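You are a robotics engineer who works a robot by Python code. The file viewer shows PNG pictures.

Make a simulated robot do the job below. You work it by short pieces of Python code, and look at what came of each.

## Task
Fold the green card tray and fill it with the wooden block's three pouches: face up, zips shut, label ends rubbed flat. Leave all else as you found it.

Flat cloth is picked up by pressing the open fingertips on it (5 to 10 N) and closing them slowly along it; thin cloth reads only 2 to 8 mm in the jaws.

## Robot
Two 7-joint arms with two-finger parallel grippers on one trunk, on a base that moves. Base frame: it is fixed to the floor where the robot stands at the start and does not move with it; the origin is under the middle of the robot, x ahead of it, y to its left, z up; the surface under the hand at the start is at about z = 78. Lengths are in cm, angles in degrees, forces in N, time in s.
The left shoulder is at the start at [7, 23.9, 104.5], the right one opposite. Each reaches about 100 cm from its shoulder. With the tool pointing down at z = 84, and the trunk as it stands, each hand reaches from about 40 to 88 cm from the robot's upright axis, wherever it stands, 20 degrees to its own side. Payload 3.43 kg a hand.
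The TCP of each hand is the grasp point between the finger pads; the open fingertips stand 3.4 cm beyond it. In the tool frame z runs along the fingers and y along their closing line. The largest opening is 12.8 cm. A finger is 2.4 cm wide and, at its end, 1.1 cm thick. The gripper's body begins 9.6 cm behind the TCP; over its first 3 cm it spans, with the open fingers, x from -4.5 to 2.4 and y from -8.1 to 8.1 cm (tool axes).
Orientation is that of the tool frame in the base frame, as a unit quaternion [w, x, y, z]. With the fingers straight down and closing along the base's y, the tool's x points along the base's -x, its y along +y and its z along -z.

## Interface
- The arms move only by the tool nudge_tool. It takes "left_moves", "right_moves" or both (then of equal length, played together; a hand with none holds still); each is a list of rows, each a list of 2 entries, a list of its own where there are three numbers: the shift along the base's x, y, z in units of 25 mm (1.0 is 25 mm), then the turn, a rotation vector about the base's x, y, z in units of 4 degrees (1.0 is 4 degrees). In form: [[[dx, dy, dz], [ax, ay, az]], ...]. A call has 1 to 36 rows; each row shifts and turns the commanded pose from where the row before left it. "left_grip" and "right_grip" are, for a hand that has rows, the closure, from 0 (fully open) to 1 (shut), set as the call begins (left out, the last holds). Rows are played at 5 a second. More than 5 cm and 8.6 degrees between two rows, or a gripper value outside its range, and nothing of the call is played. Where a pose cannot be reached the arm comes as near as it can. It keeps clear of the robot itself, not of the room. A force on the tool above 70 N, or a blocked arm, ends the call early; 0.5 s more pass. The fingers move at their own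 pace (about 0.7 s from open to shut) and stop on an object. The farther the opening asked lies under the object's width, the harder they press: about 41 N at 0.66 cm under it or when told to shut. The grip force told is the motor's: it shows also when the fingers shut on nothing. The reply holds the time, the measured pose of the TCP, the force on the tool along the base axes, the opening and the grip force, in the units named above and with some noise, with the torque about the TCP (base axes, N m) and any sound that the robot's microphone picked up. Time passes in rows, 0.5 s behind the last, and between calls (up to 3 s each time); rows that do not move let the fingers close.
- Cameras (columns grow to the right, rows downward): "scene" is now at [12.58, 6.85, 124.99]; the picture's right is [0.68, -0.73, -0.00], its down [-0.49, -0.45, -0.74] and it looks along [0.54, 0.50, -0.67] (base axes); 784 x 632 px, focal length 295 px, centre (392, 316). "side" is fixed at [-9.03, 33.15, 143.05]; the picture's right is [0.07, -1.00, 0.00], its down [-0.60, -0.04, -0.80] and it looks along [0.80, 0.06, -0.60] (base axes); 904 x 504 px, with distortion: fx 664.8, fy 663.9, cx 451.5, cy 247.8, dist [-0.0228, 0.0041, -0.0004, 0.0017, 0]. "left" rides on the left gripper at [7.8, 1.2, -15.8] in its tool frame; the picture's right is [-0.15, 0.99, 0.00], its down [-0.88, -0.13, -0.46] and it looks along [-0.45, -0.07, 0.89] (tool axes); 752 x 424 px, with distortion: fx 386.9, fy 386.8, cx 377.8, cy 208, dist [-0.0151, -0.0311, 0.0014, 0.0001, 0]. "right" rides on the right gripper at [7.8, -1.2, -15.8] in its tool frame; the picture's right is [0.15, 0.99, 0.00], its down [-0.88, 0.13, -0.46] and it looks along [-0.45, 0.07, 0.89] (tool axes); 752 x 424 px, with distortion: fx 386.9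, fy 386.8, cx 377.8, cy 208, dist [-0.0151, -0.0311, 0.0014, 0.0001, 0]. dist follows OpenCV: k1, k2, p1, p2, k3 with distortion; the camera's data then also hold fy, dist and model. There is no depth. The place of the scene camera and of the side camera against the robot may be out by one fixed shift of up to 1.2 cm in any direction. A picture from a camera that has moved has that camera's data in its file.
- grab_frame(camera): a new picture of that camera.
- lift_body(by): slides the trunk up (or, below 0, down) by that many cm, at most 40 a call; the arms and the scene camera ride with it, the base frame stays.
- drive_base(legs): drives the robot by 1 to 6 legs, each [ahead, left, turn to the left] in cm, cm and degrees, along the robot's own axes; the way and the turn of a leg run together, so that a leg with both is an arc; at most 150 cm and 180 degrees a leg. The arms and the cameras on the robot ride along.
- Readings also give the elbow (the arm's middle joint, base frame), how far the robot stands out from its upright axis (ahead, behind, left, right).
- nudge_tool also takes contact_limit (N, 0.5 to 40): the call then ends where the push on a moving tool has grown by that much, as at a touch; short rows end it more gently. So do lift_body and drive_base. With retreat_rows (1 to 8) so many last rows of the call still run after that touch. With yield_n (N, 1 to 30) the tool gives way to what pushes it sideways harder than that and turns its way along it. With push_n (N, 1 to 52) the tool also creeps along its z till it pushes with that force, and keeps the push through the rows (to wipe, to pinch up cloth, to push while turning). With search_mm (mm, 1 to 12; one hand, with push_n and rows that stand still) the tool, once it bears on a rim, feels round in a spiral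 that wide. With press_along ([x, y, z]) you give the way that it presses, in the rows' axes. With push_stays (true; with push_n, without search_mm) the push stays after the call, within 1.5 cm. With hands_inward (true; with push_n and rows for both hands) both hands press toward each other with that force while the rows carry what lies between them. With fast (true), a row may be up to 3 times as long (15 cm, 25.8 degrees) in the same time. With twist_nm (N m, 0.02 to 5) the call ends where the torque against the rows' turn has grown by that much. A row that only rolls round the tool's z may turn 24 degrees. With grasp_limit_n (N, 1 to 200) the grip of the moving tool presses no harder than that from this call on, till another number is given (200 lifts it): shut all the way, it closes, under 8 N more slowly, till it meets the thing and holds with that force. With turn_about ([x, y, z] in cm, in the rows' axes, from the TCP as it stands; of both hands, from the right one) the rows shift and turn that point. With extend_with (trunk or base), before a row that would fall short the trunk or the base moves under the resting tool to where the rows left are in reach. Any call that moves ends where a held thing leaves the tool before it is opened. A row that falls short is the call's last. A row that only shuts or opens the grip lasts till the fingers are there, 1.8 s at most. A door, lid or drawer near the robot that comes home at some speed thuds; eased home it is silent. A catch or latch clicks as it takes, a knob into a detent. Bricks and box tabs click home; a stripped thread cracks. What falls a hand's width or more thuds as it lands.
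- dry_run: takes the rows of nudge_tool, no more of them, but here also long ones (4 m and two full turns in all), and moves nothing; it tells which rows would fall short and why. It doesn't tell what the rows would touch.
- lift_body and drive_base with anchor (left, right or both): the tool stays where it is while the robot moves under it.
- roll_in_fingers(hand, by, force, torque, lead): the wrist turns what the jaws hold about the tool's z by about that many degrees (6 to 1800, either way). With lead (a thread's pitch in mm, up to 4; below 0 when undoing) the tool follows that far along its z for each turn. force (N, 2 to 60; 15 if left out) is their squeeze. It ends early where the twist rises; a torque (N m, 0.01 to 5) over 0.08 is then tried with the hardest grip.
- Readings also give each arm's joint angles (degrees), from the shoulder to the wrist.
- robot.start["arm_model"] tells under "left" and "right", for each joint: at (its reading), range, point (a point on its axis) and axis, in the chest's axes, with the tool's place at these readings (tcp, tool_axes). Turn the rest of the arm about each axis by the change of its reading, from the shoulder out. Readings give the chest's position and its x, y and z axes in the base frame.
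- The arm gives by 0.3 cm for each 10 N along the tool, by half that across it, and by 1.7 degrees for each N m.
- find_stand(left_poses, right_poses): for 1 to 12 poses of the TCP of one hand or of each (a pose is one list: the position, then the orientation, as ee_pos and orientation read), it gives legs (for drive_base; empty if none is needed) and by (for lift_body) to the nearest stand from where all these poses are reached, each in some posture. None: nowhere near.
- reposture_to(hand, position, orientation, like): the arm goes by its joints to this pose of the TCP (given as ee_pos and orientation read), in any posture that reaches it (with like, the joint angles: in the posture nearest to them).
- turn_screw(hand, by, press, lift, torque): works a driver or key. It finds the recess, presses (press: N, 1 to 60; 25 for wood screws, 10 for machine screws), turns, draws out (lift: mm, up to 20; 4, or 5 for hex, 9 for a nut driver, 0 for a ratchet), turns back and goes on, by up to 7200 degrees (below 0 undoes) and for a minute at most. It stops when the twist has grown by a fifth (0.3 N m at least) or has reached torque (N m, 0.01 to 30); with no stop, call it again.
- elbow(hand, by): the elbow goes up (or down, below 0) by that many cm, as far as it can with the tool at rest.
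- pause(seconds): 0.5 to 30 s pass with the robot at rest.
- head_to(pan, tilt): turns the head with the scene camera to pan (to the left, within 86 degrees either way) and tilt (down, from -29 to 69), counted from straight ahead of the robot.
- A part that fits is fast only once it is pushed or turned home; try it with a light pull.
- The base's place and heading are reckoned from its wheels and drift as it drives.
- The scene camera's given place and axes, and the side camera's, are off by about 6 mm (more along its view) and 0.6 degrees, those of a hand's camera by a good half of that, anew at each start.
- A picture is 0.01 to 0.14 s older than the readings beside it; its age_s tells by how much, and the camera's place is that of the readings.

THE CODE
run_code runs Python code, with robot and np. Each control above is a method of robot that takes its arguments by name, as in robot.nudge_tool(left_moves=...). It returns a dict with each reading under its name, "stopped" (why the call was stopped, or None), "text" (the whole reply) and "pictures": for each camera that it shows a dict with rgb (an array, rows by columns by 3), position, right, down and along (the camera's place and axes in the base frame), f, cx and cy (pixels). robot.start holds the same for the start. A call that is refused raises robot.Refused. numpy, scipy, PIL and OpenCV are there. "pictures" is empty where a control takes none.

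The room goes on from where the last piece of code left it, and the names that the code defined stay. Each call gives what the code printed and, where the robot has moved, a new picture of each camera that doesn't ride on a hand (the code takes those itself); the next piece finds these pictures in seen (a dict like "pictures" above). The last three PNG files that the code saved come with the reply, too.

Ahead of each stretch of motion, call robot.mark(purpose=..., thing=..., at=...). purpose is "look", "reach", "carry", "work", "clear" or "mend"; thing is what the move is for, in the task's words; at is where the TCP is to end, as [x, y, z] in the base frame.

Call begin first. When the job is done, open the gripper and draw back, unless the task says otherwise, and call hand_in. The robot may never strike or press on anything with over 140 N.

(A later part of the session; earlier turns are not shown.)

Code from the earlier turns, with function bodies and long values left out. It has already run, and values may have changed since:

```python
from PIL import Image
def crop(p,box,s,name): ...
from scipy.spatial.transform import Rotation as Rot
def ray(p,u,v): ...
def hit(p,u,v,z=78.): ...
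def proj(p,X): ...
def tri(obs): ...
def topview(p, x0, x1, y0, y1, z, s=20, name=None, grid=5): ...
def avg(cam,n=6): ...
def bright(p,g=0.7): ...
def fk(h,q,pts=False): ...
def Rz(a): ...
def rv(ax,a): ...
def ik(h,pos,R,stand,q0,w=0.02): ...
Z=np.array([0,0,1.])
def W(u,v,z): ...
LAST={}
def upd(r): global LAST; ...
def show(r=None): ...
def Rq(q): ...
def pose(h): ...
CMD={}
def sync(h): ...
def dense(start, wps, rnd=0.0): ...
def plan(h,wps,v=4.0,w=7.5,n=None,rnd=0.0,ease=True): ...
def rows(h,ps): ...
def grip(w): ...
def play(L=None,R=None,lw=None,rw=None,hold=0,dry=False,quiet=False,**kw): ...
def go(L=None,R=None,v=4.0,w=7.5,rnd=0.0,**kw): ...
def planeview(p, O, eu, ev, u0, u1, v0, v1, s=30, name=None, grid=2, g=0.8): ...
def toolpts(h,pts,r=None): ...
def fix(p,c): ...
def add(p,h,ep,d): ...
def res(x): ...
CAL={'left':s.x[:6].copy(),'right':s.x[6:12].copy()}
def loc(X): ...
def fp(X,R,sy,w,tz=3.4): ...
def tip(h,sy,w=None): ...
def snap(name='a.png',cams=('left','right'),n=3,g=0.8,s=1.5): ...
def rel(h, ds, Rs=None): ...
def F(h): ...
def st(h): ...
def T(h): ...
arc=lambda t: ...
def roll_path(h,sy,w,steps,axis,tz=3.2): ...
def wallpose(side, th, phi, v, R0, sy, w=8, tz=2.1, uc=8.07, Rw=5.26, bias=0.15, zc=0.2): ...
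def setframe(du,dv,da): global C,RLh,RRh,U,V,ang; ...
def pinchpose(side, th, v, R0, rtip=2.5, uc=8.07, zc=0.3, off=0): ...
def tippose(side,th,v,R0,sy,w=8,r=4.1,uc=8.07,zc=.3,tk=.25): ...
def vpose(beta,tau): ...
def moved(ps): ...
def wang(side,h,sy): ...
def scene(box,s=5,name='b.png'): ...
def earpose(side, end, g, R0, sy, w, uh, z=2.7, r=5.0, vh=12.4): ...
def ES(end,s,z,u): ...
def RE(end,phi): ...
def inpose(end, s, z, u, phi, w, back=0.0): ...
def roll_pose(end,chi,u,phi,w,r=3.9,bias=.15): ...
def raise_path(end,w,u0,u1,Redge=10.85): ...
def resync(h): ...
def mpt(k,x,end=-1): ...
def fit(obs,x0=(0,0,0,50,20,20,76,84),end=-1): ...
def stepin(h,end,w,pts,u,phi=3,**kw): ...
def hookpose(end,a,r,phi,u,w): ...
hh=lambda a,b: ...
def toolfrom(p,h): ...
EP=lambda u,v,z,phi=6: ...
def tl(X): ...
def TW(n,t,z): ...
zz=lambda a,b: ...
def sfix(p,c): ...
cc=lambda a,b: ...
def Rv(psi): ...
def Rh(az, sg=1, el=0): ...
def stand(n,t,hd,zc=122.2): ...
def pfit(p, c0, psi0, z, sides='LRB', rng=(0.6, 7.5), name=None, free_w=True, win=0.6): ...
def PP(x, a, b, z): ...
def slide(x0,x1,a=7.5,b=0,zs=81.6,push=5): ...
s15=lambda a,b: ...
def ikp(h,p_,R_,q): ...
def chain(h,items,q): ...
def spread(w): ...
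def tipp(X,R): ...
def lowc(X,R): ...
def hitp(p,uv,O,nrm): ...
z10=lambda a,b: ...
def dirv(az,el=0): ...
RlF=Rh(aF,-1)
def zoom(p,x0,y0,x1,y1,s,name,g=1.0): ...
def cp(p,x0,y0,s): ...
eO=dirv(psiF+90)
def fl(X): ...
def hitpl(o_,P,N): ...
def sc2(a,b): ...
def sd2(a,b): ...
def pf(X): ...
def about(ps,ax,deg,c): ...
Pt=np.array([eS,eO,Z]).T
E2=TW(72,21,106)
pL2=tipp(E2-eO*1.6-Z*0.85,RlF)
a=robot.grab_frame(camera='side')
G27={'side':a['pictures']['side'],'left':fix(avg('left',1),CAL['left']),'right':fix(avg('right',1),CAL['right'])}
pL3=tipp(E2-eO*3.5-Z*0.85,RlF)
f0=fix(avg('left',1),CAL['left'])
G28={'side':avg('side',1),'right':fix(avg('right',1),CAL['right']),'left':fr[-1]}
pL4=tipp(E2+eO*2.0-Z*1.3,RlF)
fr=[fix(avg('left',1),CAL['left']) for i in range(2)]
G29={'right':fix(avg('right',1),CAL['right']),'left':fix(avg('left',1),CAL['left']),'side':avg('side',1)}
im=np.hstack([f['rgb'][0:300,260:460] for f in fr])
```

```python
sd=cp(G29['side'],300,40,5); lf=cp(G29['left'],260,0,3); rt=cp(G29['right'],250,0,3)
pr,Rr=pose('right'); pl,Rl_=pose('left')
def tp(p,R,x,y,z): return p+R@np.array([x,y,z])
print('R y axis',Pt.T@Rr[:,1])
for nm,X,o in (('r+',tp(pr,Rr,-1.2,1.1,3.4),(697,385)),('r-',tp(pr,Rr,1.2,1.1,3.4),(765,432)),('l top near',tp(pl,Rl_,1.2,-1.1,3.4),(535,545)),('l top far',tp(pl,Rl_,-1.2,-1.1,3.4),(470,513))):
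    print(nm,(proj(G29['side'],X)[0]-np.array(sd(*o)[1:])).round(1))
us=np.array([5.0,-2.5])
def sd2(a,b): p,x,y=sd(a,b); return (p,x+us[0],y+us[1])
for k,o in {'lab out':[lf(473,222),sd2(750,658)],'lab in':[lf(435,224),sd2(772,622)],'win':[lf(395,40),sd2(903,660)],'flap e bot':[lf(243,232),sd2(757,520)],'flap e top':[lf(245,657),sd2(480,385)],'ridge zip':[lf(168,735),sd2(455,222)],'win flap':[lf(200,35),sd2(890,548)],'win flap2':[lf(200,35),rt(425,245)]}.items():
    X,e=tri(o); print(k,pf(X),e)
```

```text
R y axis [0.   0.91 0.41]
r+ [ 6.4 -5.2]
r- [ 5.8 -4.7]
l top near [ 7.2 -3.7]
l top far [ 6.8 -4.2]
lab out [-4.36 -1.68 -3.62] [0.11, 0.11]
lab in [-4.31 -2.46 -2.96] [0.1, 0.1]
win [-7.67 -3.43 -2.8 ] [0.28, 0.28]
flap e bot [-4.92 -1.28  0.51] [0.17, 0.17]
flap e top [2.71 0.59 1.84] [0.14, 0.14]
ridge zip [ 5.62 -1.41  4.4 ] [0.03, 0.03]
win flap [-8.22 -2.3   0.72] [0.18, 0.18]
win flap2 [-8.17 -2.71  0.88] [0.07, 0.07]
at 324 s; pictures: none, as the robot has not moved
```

```python
us=np.array([6.5,-4.4])
Lo=tri([lf(473,222),sd2(750,658)])[0]; Li=tri([lf(435,224),sd2(772,622)])[0]
f1=tri([lf(243,232),sd2(757,520)])[0]; f2=tri([lf(245,657),sd2(480,385)])[0]
ax=(f2-f1)/np.linalg.norm(f2-f1)
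Lt=hitpl(sd2(500,530),Lo+ax*8.2,ax); print('lab',pf(Lo),pf(Li),pf(Lt),'axis',(Pt.T@ax).round(2))
ax=(ax+(Lt-Lo)/np.linalg.norm(Lt-Lo)); ax/=np.linalg.norm(ax)
d40=Lo-Li; d40-=ax*(d40@ax); d40/=np.linalg.norm(d40)
d20=Rot.from_rotvec(np.radians(20)*ax).apply(d40); print((Pt.T@d40).round(2),(Pt.T@d20).round(2))
RL=np.array([-ax,np.cross(-d20,-ax),-d20]).T; n20=-RL[:,1]
Eg=Lo+(Lt-Lo)*6.7/8.2
Xg=Eg-2.6*d40-0.45*n20; print(pf(Eg),pf(Xg))
wL=[tipp(Xg+d20*4.0,RL),tipp(Xg,RL)]
chain('left',[('in',*wL[1])],np.array(LAST['left_joint angles']))
robot.mark(purpose='mend',thing='Flores pouch: pinch its edge strip',at=list(wL[1][0]))
r=go(L=wL,v=1.8,w=6,rnd=1,lw=3.0,hold=1)
G30={'left':fix(avg('left',1),CAL['left']),'side':avg('side',1),'right':fix(avg('right',1),CAL['right'])}
zoom(G30['side'],300,40,560,200,5,'b.png',1.1); zoom(G30['right'],250,0,550,300,3,'c.png',1.0); zoom(G30['left'],220,0,520,300,3,'a.png',1.0)
```

```text
lab [-4.27 -2.07 -3.61] [-4.22 -2.85 -2.94] [ 3.99 -1.27 -3.06] axis [0.96 0.23 0.16]
[-0.05  0.76 -0.65] [-0.11  0.93 -0.35]
[ 2.48 -1.41 -3.16] [ 2.68 -3.54 -1.89]
in       [ 30.   4. -27.  84. 121. -56.   3.] e 0.00 mg 26 elbow [28. 35. 86.] wrist [61. 39. 95.]
t 326.0 stopped None
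  left [63.88, 43.71, 102.95] [-0.422, 0.229, -0.521, 0.706] F [0.3, -0.1, -0.4] T [0.0, 0.02, 0.0] w 2.99 g 0.0 q [ 30.   5. -27.  86. 121. -56.   3.] el [16. 42. 86.]
  right [62.8, 35.94, 111.31] [-0.007, -0.377, 0.899, 0.224] F [0.6, 0.0, 0.6] T [0.0, 0.0, -0.02] w 0.0 g 35.5 q [100.  50. -85. 123.  96. -72.  82.] el [ 84.  -2. 128.]
  > left joints allow a turn about the tool's z of: [180.0, -190.0]
  > stops so far: 1, the hardest at 103 N
at 327 s; pictures: scene, side, b.png, c.png, a.png
```

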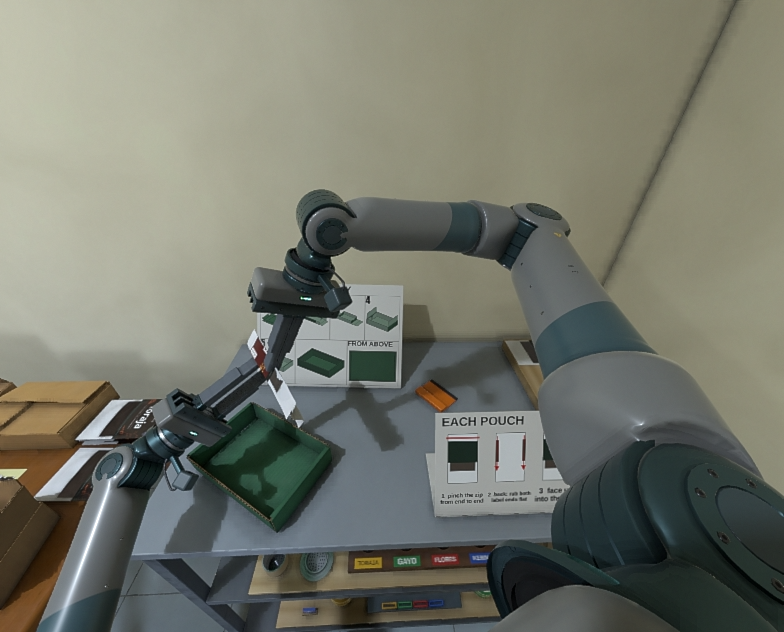

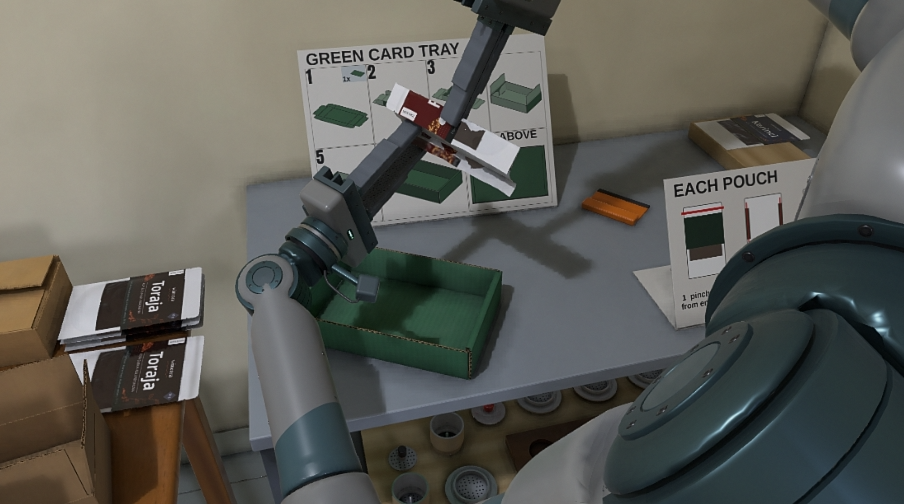

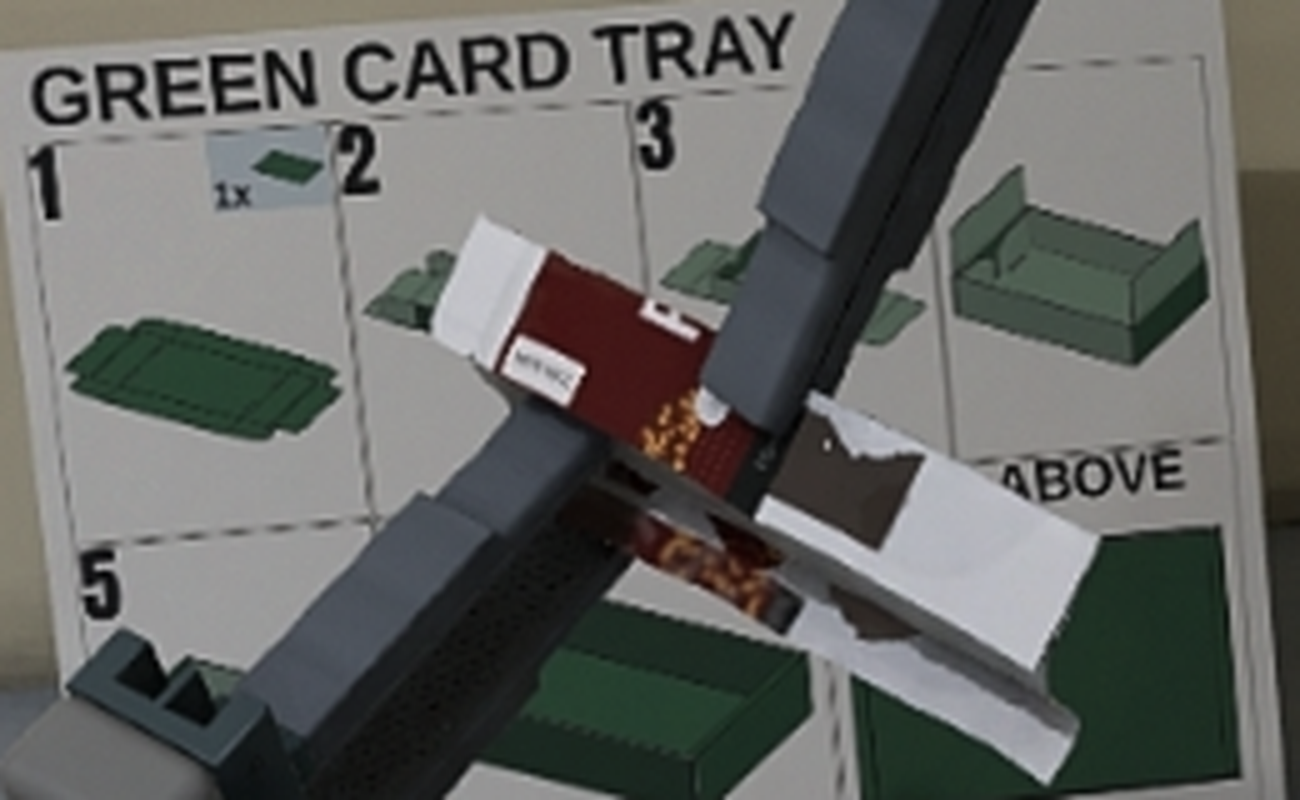

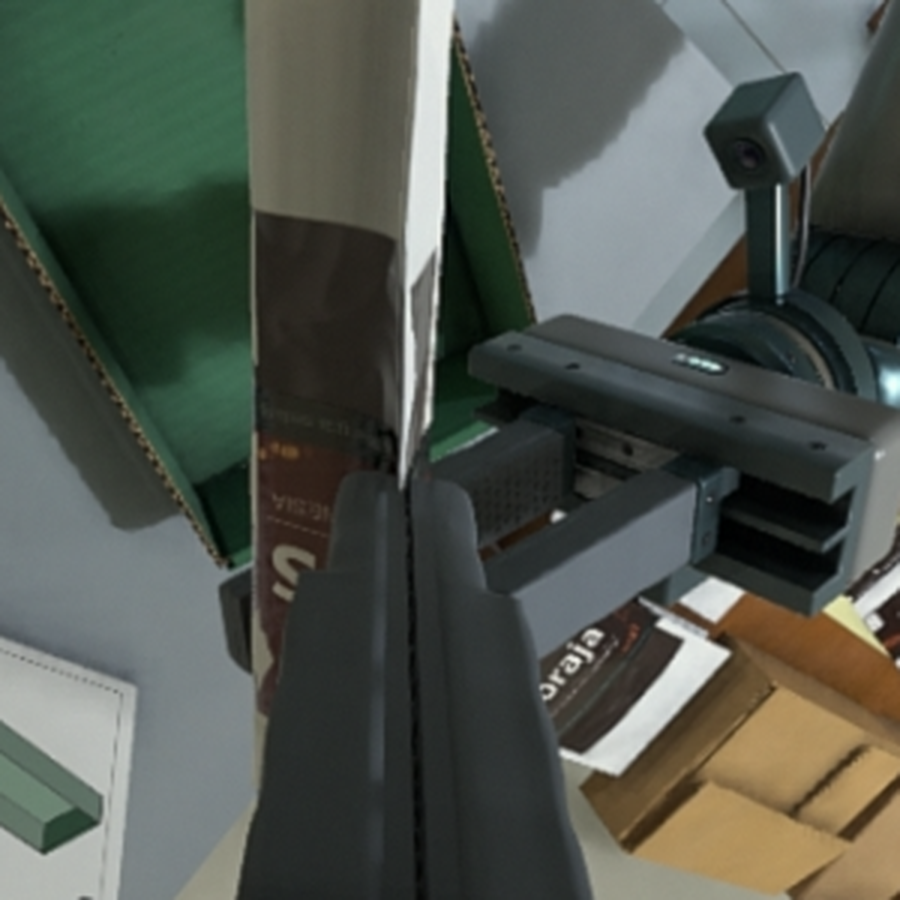

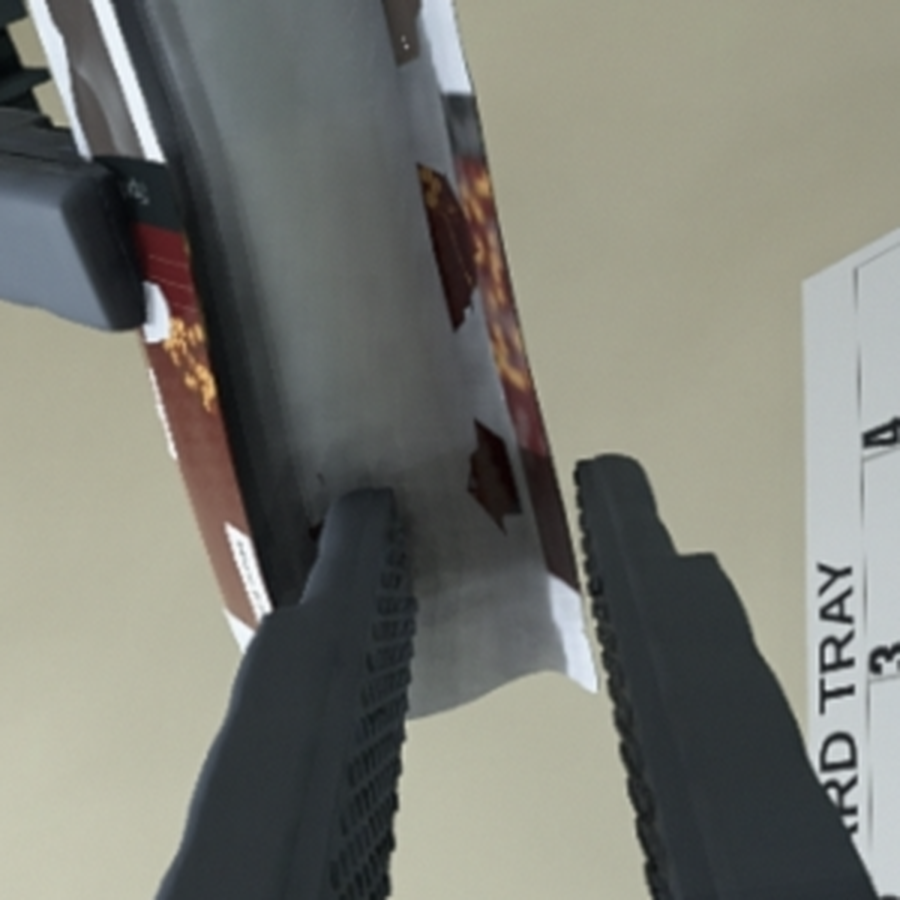

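```python
sd=cp(G30['side'],300,40,5); lf=cp(G30['left'],220,0,3)
pl,Rl_=pose('left')
def lt(X,h='left'):
    p,R=pose(h); return (R.T@(np.array(X)-p)-[0,0,3.4]).round(2)
Lo,e=tri([lf(473,95),sd2(787,635)]); print(lt(Lo),e)
Li,e=tri([lf(440,95),sd2(803,603)]); print(lt(Li),e)
o,d=ray(*lf(575,588)); ts=np.linspace(10,30,2001); P_=o+ts[:,None]*d; dd=np.abs(np.linalg.norm(P_-Lo,axis=1)-8.25)
for i in np.where((dd[1:-1]<dd[:-2])&(dd[1:-1]<dd[2:]))[0]: print('top',lt(P_[i+1]),dd[i+1].round(2))
X,e=tri([lf(512,340),sd2(672,560)]);print(lt(X),e)
```

```text
[ 7.03  0.44 -1.3 ] [0.08, 0.08]
[ 7.06 -0.04 -0.57] [0.07, 0.07]
top [ 2.64  0.76 -8.28] 0.0
top [-1.15  0.98 -0.35] 0.0
[ 3.34  0.43 -0.87] [0.1, 0.1]
at 327 s; pictures: none, as the robot has not moved
```

```python
Xg2=Xg+RL[:,1]*0.85
r=play(L=[tipp(Xg2,RL)]*3,lw=1.4,quiet=True)
G31={'left':fix(avg('left',1),CAL['left']),'side':avg('side',1),'right':fix(avg('right',1),CAL['right'])}
zoom(G31['side'],300,40,560,200,5,'b.png',1.1); zoom(G31['right'],250,0,550,300,3,'c.png',1.0); zoom(G31['left'],220,0,520,300,3,'a.png',1.0); print(LAST['right_gripper_width'],LAST['right_grip_force'])
```

```text
0.0 35.3
at 332 s; pictures: scene, side, b.png, c.png, a.png
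```

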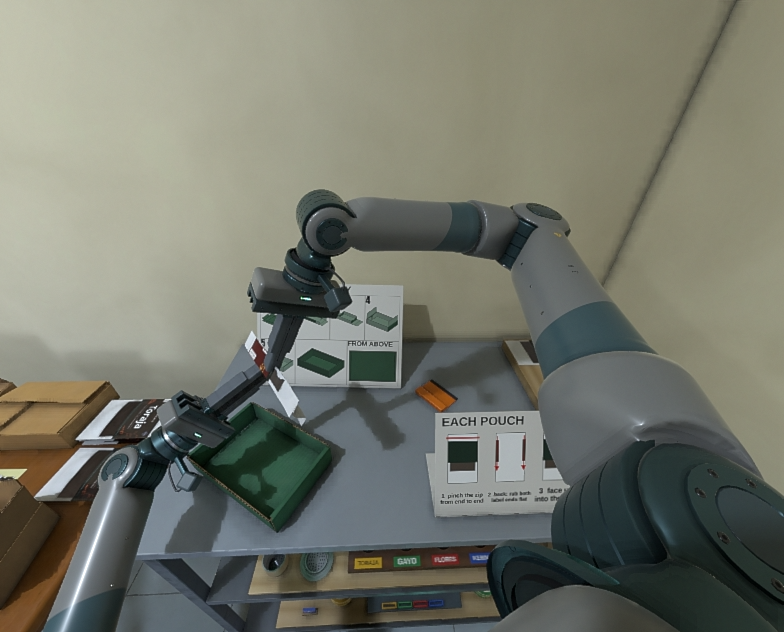

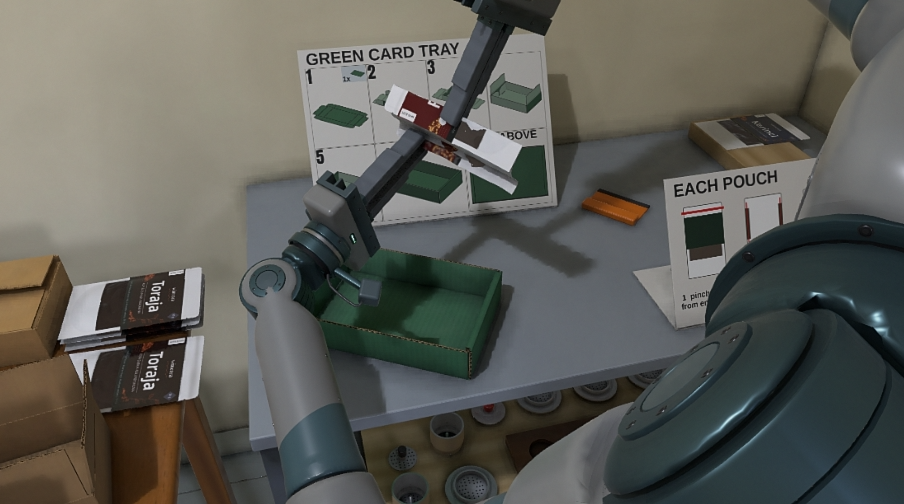

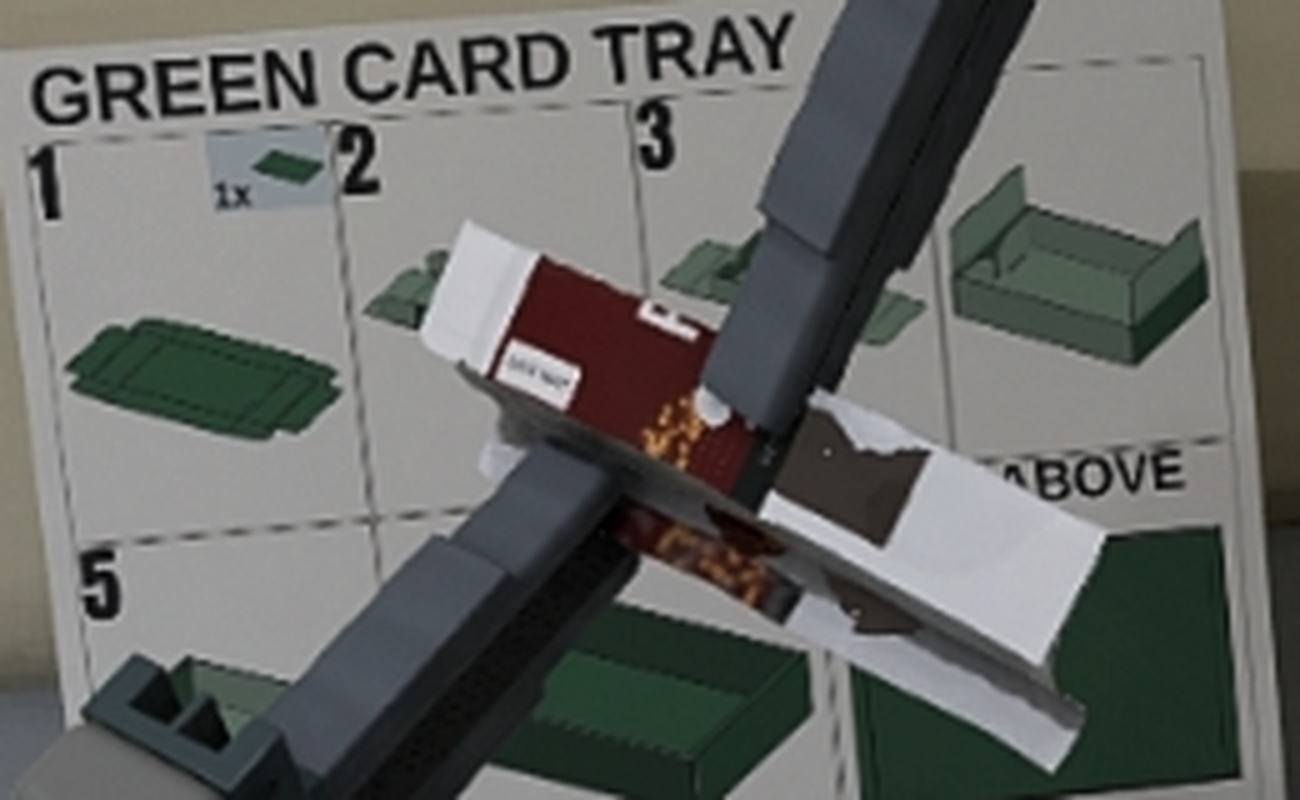

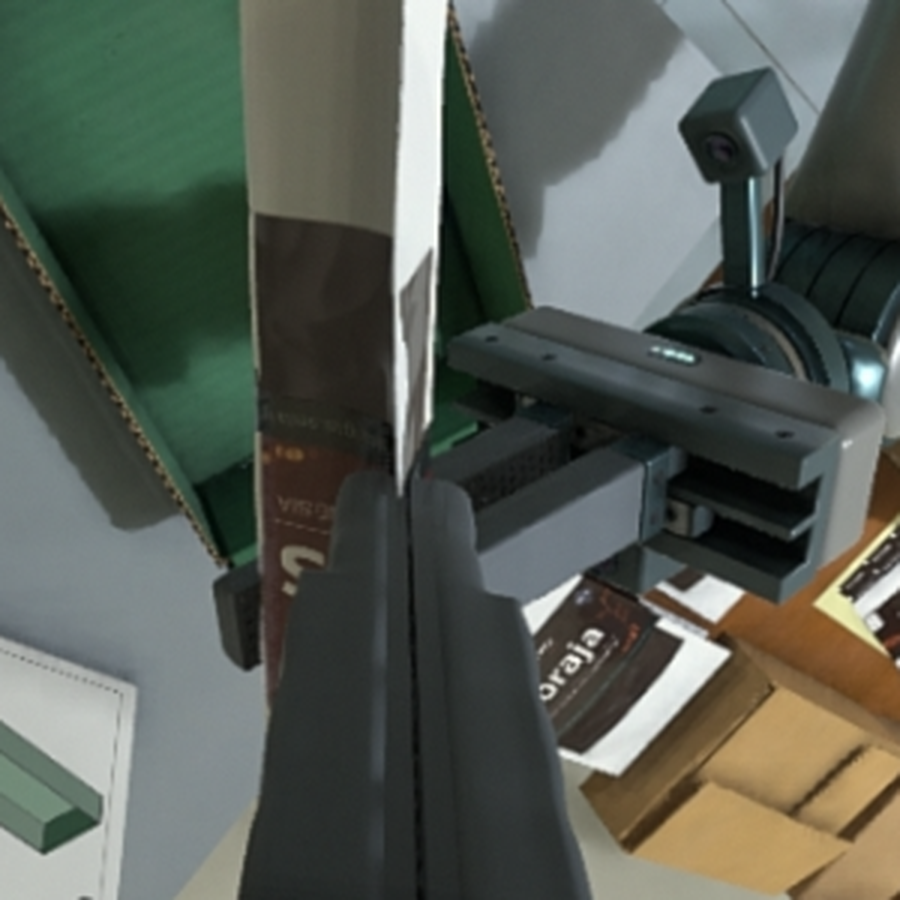

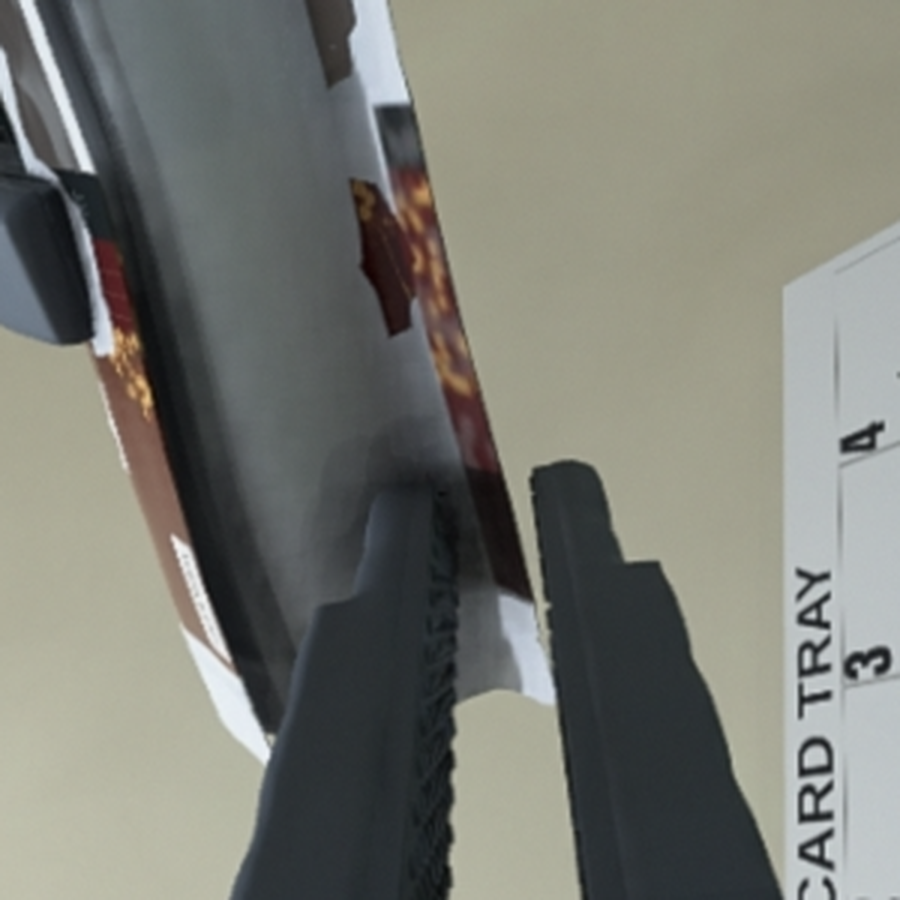

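```python
sd=cp(G31['side'],300,40,5); lf=cp(G31['left'],220,0,3)
Lo,e=tri([lf(412,105),sd2(785,622)]); print(lt(Lo),e)
Li,e=tri([lf(374,107),sd2(803,592)]); print(lt(Li),e)
X,e=tri([lf(555,707),sd2(478,470)]); print('corner',lt(X),e)
X,e=tri([lf(455,390),sd2(660,548)]); print('bean',lt(X),e)
for a,b,L_ in ((532,602,8.25),(555,707,10.8)):
    o,d=ray(*lf(a,b)); P_=o+ts[:,None]*d; dd=np.abs(np.linalg.norm(P_-Lo,axis=1)-L_)
    for i in np.where((dd[1:-1]<dd[:-2])&(dd[1:-1]<dd[2:]))[0]: print('top',lt(P_[i+1]),dd[i+1].round(2))
pl,Rl_=pose('left')
for nm,X,o in (('l top near',tp(pl,Rl_,1.2,-1.8,3.4),(615,480)),('l top far',tp(pl,Rl_,-1.2,-1.8,3.4),(545,443)),('low pad',tp(pl,Rl_,1.2,.7,3.4),(640,560))):
    print(nm,(proj(G31['side'],X)[0]-np.array(sd(*o)[1:])).round(1), ((proj(G31['left'],X)[0]-[220,0])*3).round())
```

```text
[ 6.84 -0.6  -1.1 ] [0.01, 0.01]
[ 6.92 -1.15 -0.43] [0.04, 0.04]
corner [-3.48  0.22 -0.55] [0.09, 0.09]
bean [ 2.72 -0.63 -0.79] [0.01, 0.01]
top [ 2.35  0.19 -7.97] 0.0
top [-1.34  0.09 -0.33] 0.0
top [-3.85  0.24  0.22] 0.0
l top near [ 8.3 -6. ] [400. 473.]
l top far [ 7.3 -5.7] [424. 600.]
low pad [ 6.2 -8.7] [547. 452.]
at 332 s; pictures: none, as the robot has not moved
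```

```python
cE=Xg2-RL[:,2]*0.8
wR=[about(CMD['right'],ax,d,cE) for d in np.arange(5,50.1,5)]
chain('right',[('r',*wR[4]),('r',*wR[-1])],np.array(LAST['right_joint angles']))
PR=plan('right',wR,v=1.5,w=6); play(R=PR,dry=True)
robot.mark(purpose='mend',thing='Flores pouch: turn it in line with the left jaws',at=list(wR[-1][0]))
r=play(R=PR,hold=1)
G32={'left':fix(avg('left',1),CAL['left']),'side':avg('side',1),'right':fix(avg('right',1),CAL['right'])}
zoom(G32['side'],300,40,560,200,5,'b.png',1.1); zoom(G32['right'],200,0,550,300,3,'c.png',1.0); zoom(G32['left'],220,0,520,300,3,'a.png',1.0)
```

```text
r        [ 85.  63. -77. 118. 113. -55.  57.] e 0.00 mg 25 elbow [ 77. -37. 121.] wrist [ 80.  -4. 126.]
r        [ 61.  66. -63. 108. 143. -49.  23.] e 0.00 mg 20 elbow [ 74. -41. 113.] wrist [ 86.  -9. 115.]
every row is in reach
t 338.5 stopped None
  left [64.14, 43.56, 102.22] [-0.421, 0.231, -0.521, 0.705] F [-0.3, 0.3, 0.6] T [-0.01, 0.01, 0.0] w 1.4 g 0.0 q [ 29.   5. -27.  85. 121. -56.   2.] el [16. 42. 86.]
  right [68.41, 32.64, 108.04] [-0.25, -0.307, 0.741, 0.543] F [-0.2, 0.2, 0.3] T [0.0, 0.01, 0.01] w 0.0 g 29.0 q [ 64.  68. -68. 110. 146. -47.  20.] el [ 83. -17. 115.]
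  > right joints allow a turn about the tool's z of: [160.0, -220.0]
  > stops so far: 1, the hardest at 103 N
at 340 s; pictures: scene, side, b.png, c.png, a.png
```

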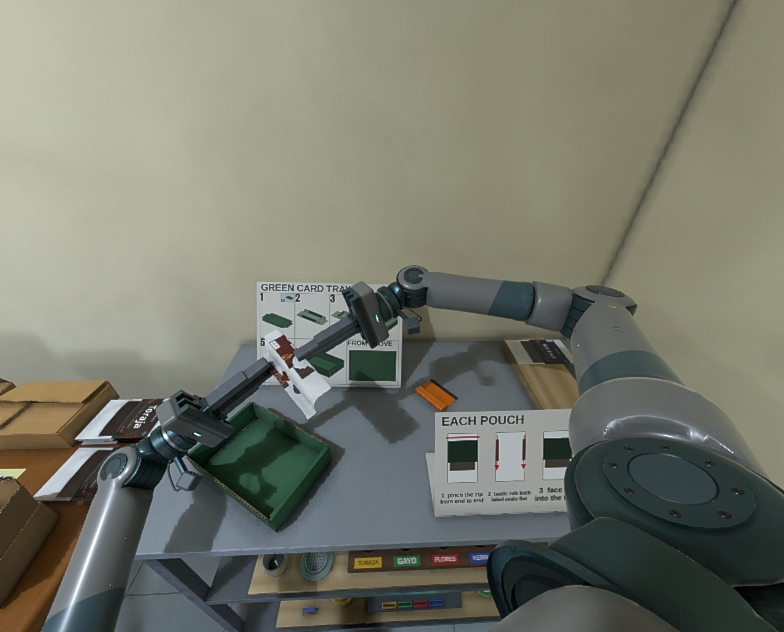

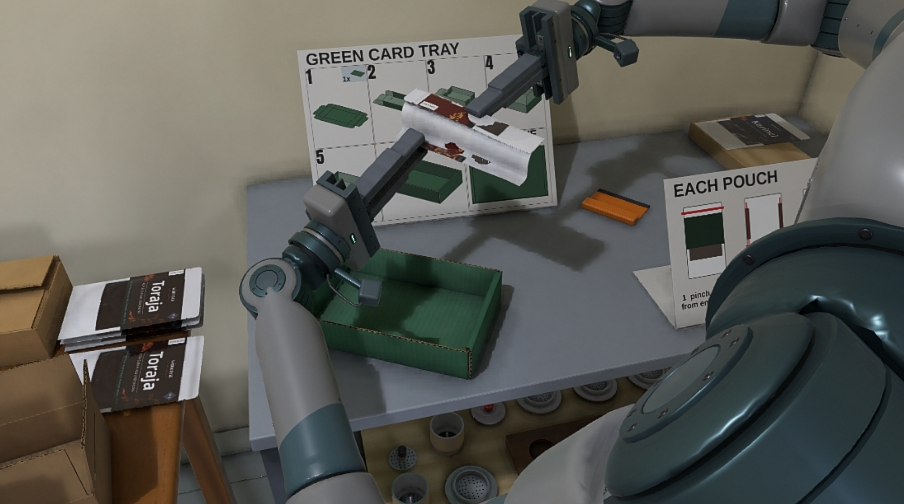

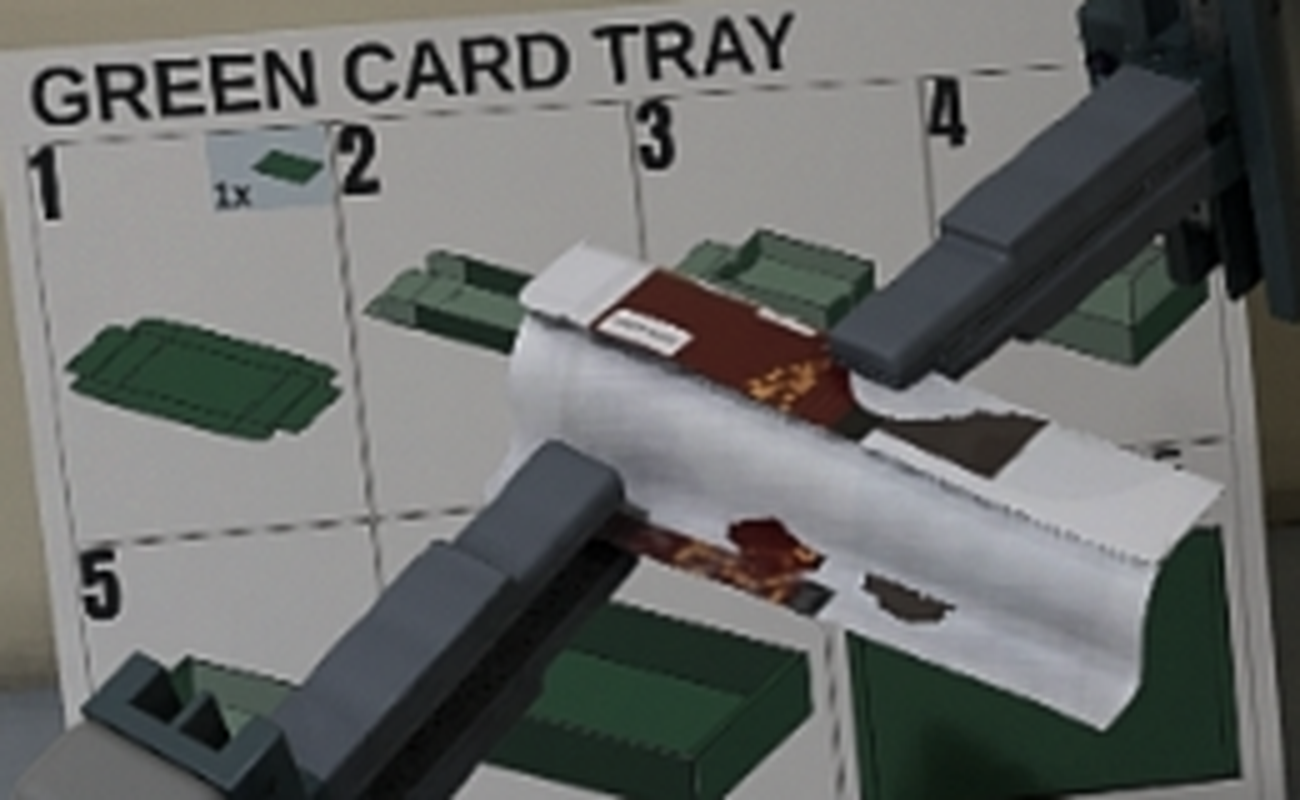

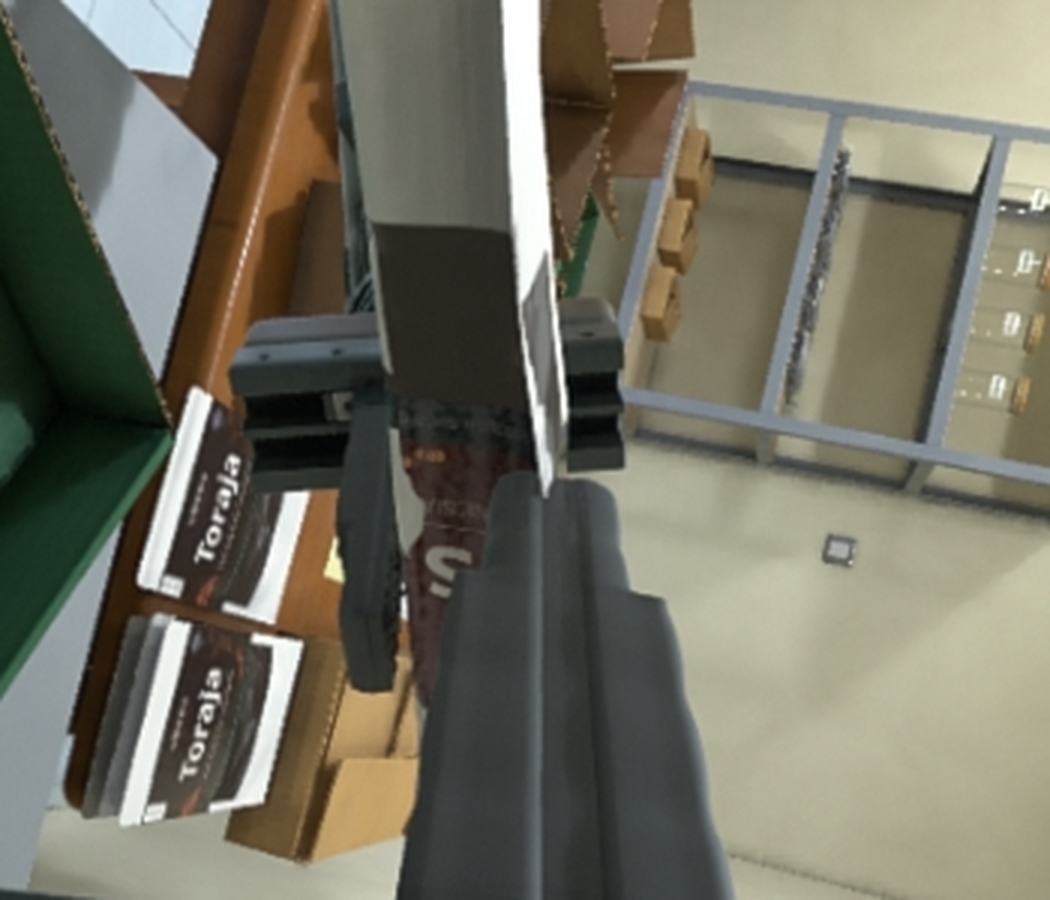

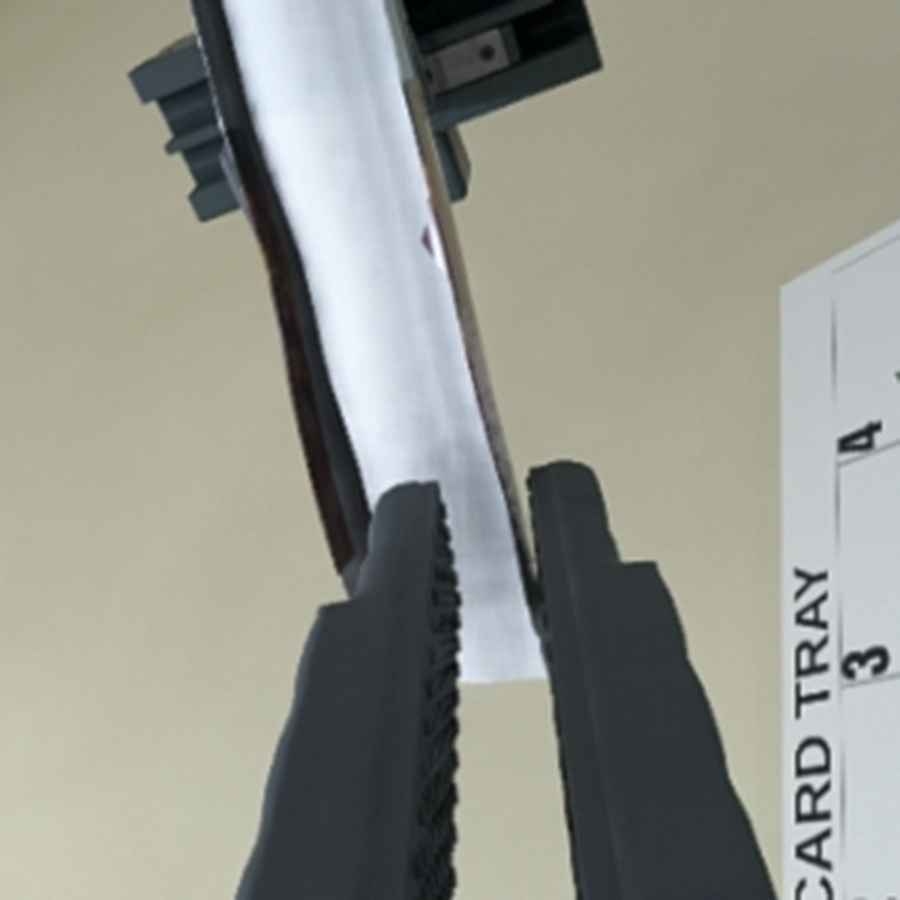

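```python
Xg3=Xg2+RL[:,2]*2.3+RL[:,1]*0.15
robot.mark(purpose='mend',thing='Flores pouch: pinch its edge strip deeply',at=list(tipp(Xg3,RL)[0]))
r=play(L=[tipp(Xg2+RL[:,2]*0.6+RL[:,1]*0.3,RL),tipp(Xg2+RL[:,2]*1.5+RL[:,1]*0.3,RL),tipp(Xg3,RL)],quiet=True)
f0=fix(avg('left',1),CAL['left']); s0=avg('side',1)
r=play(L=[tipp(Xg3,RL)],lw=0.0,grasp_limit_n=20)
G33={'left':fix(avg('left',1),CAL['left']),'side':avg('side',1),'right':fix(avg('right',1),CAL['right'])}
im=np.hstack([f['rgb'][0:300,240:480] for f in (f0,G33['left'])]); Image.fromarray(im).resize((im.shape[1]*3,im.shape[0]*3),Image.LANCZOS).save('a.png')
im=np.hstack([f['rgb'][60:200,370:560] for f in (s0,G33['side'])]); Image.fromarray(im).resize((im.shape[1]*5,im.shape[0]*5),Image.LANCZOS).save('b.png')
zoom(G33['right'],200,0,550,300,3,'c.png',1.0)
```

```text
t 342.8 stopped None
  left [65.96, 42.05, 102.88] [-0.421, 0.231, -0.521, 0.706] F [0.0, -0.4, -0.5] T [0.01, -0.02, -0.02] w 0.1 g 34.7 q [ 30.   3. -29.  84. 120. -54.   2.] el [18. 41. 87.]
  right [68.4, 32.64, 108.05] [-0.25, -0.307, 0.741, 0.543] F [-0.7, -0.5, 0.7] T [0.0, -0.07, 0.02] w 0.0 g 30.9 q [ 64.  68. -68. 110. 146. -47.  20.] el [ 83. -17. 115.]
  > left joints allow a turn about the tool's z of: [180.0, -190.0]
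  > stops so far: 1, the hardest at 103 N
at 344 s; pictures: scene, side, a.png, b.png, c.png
```

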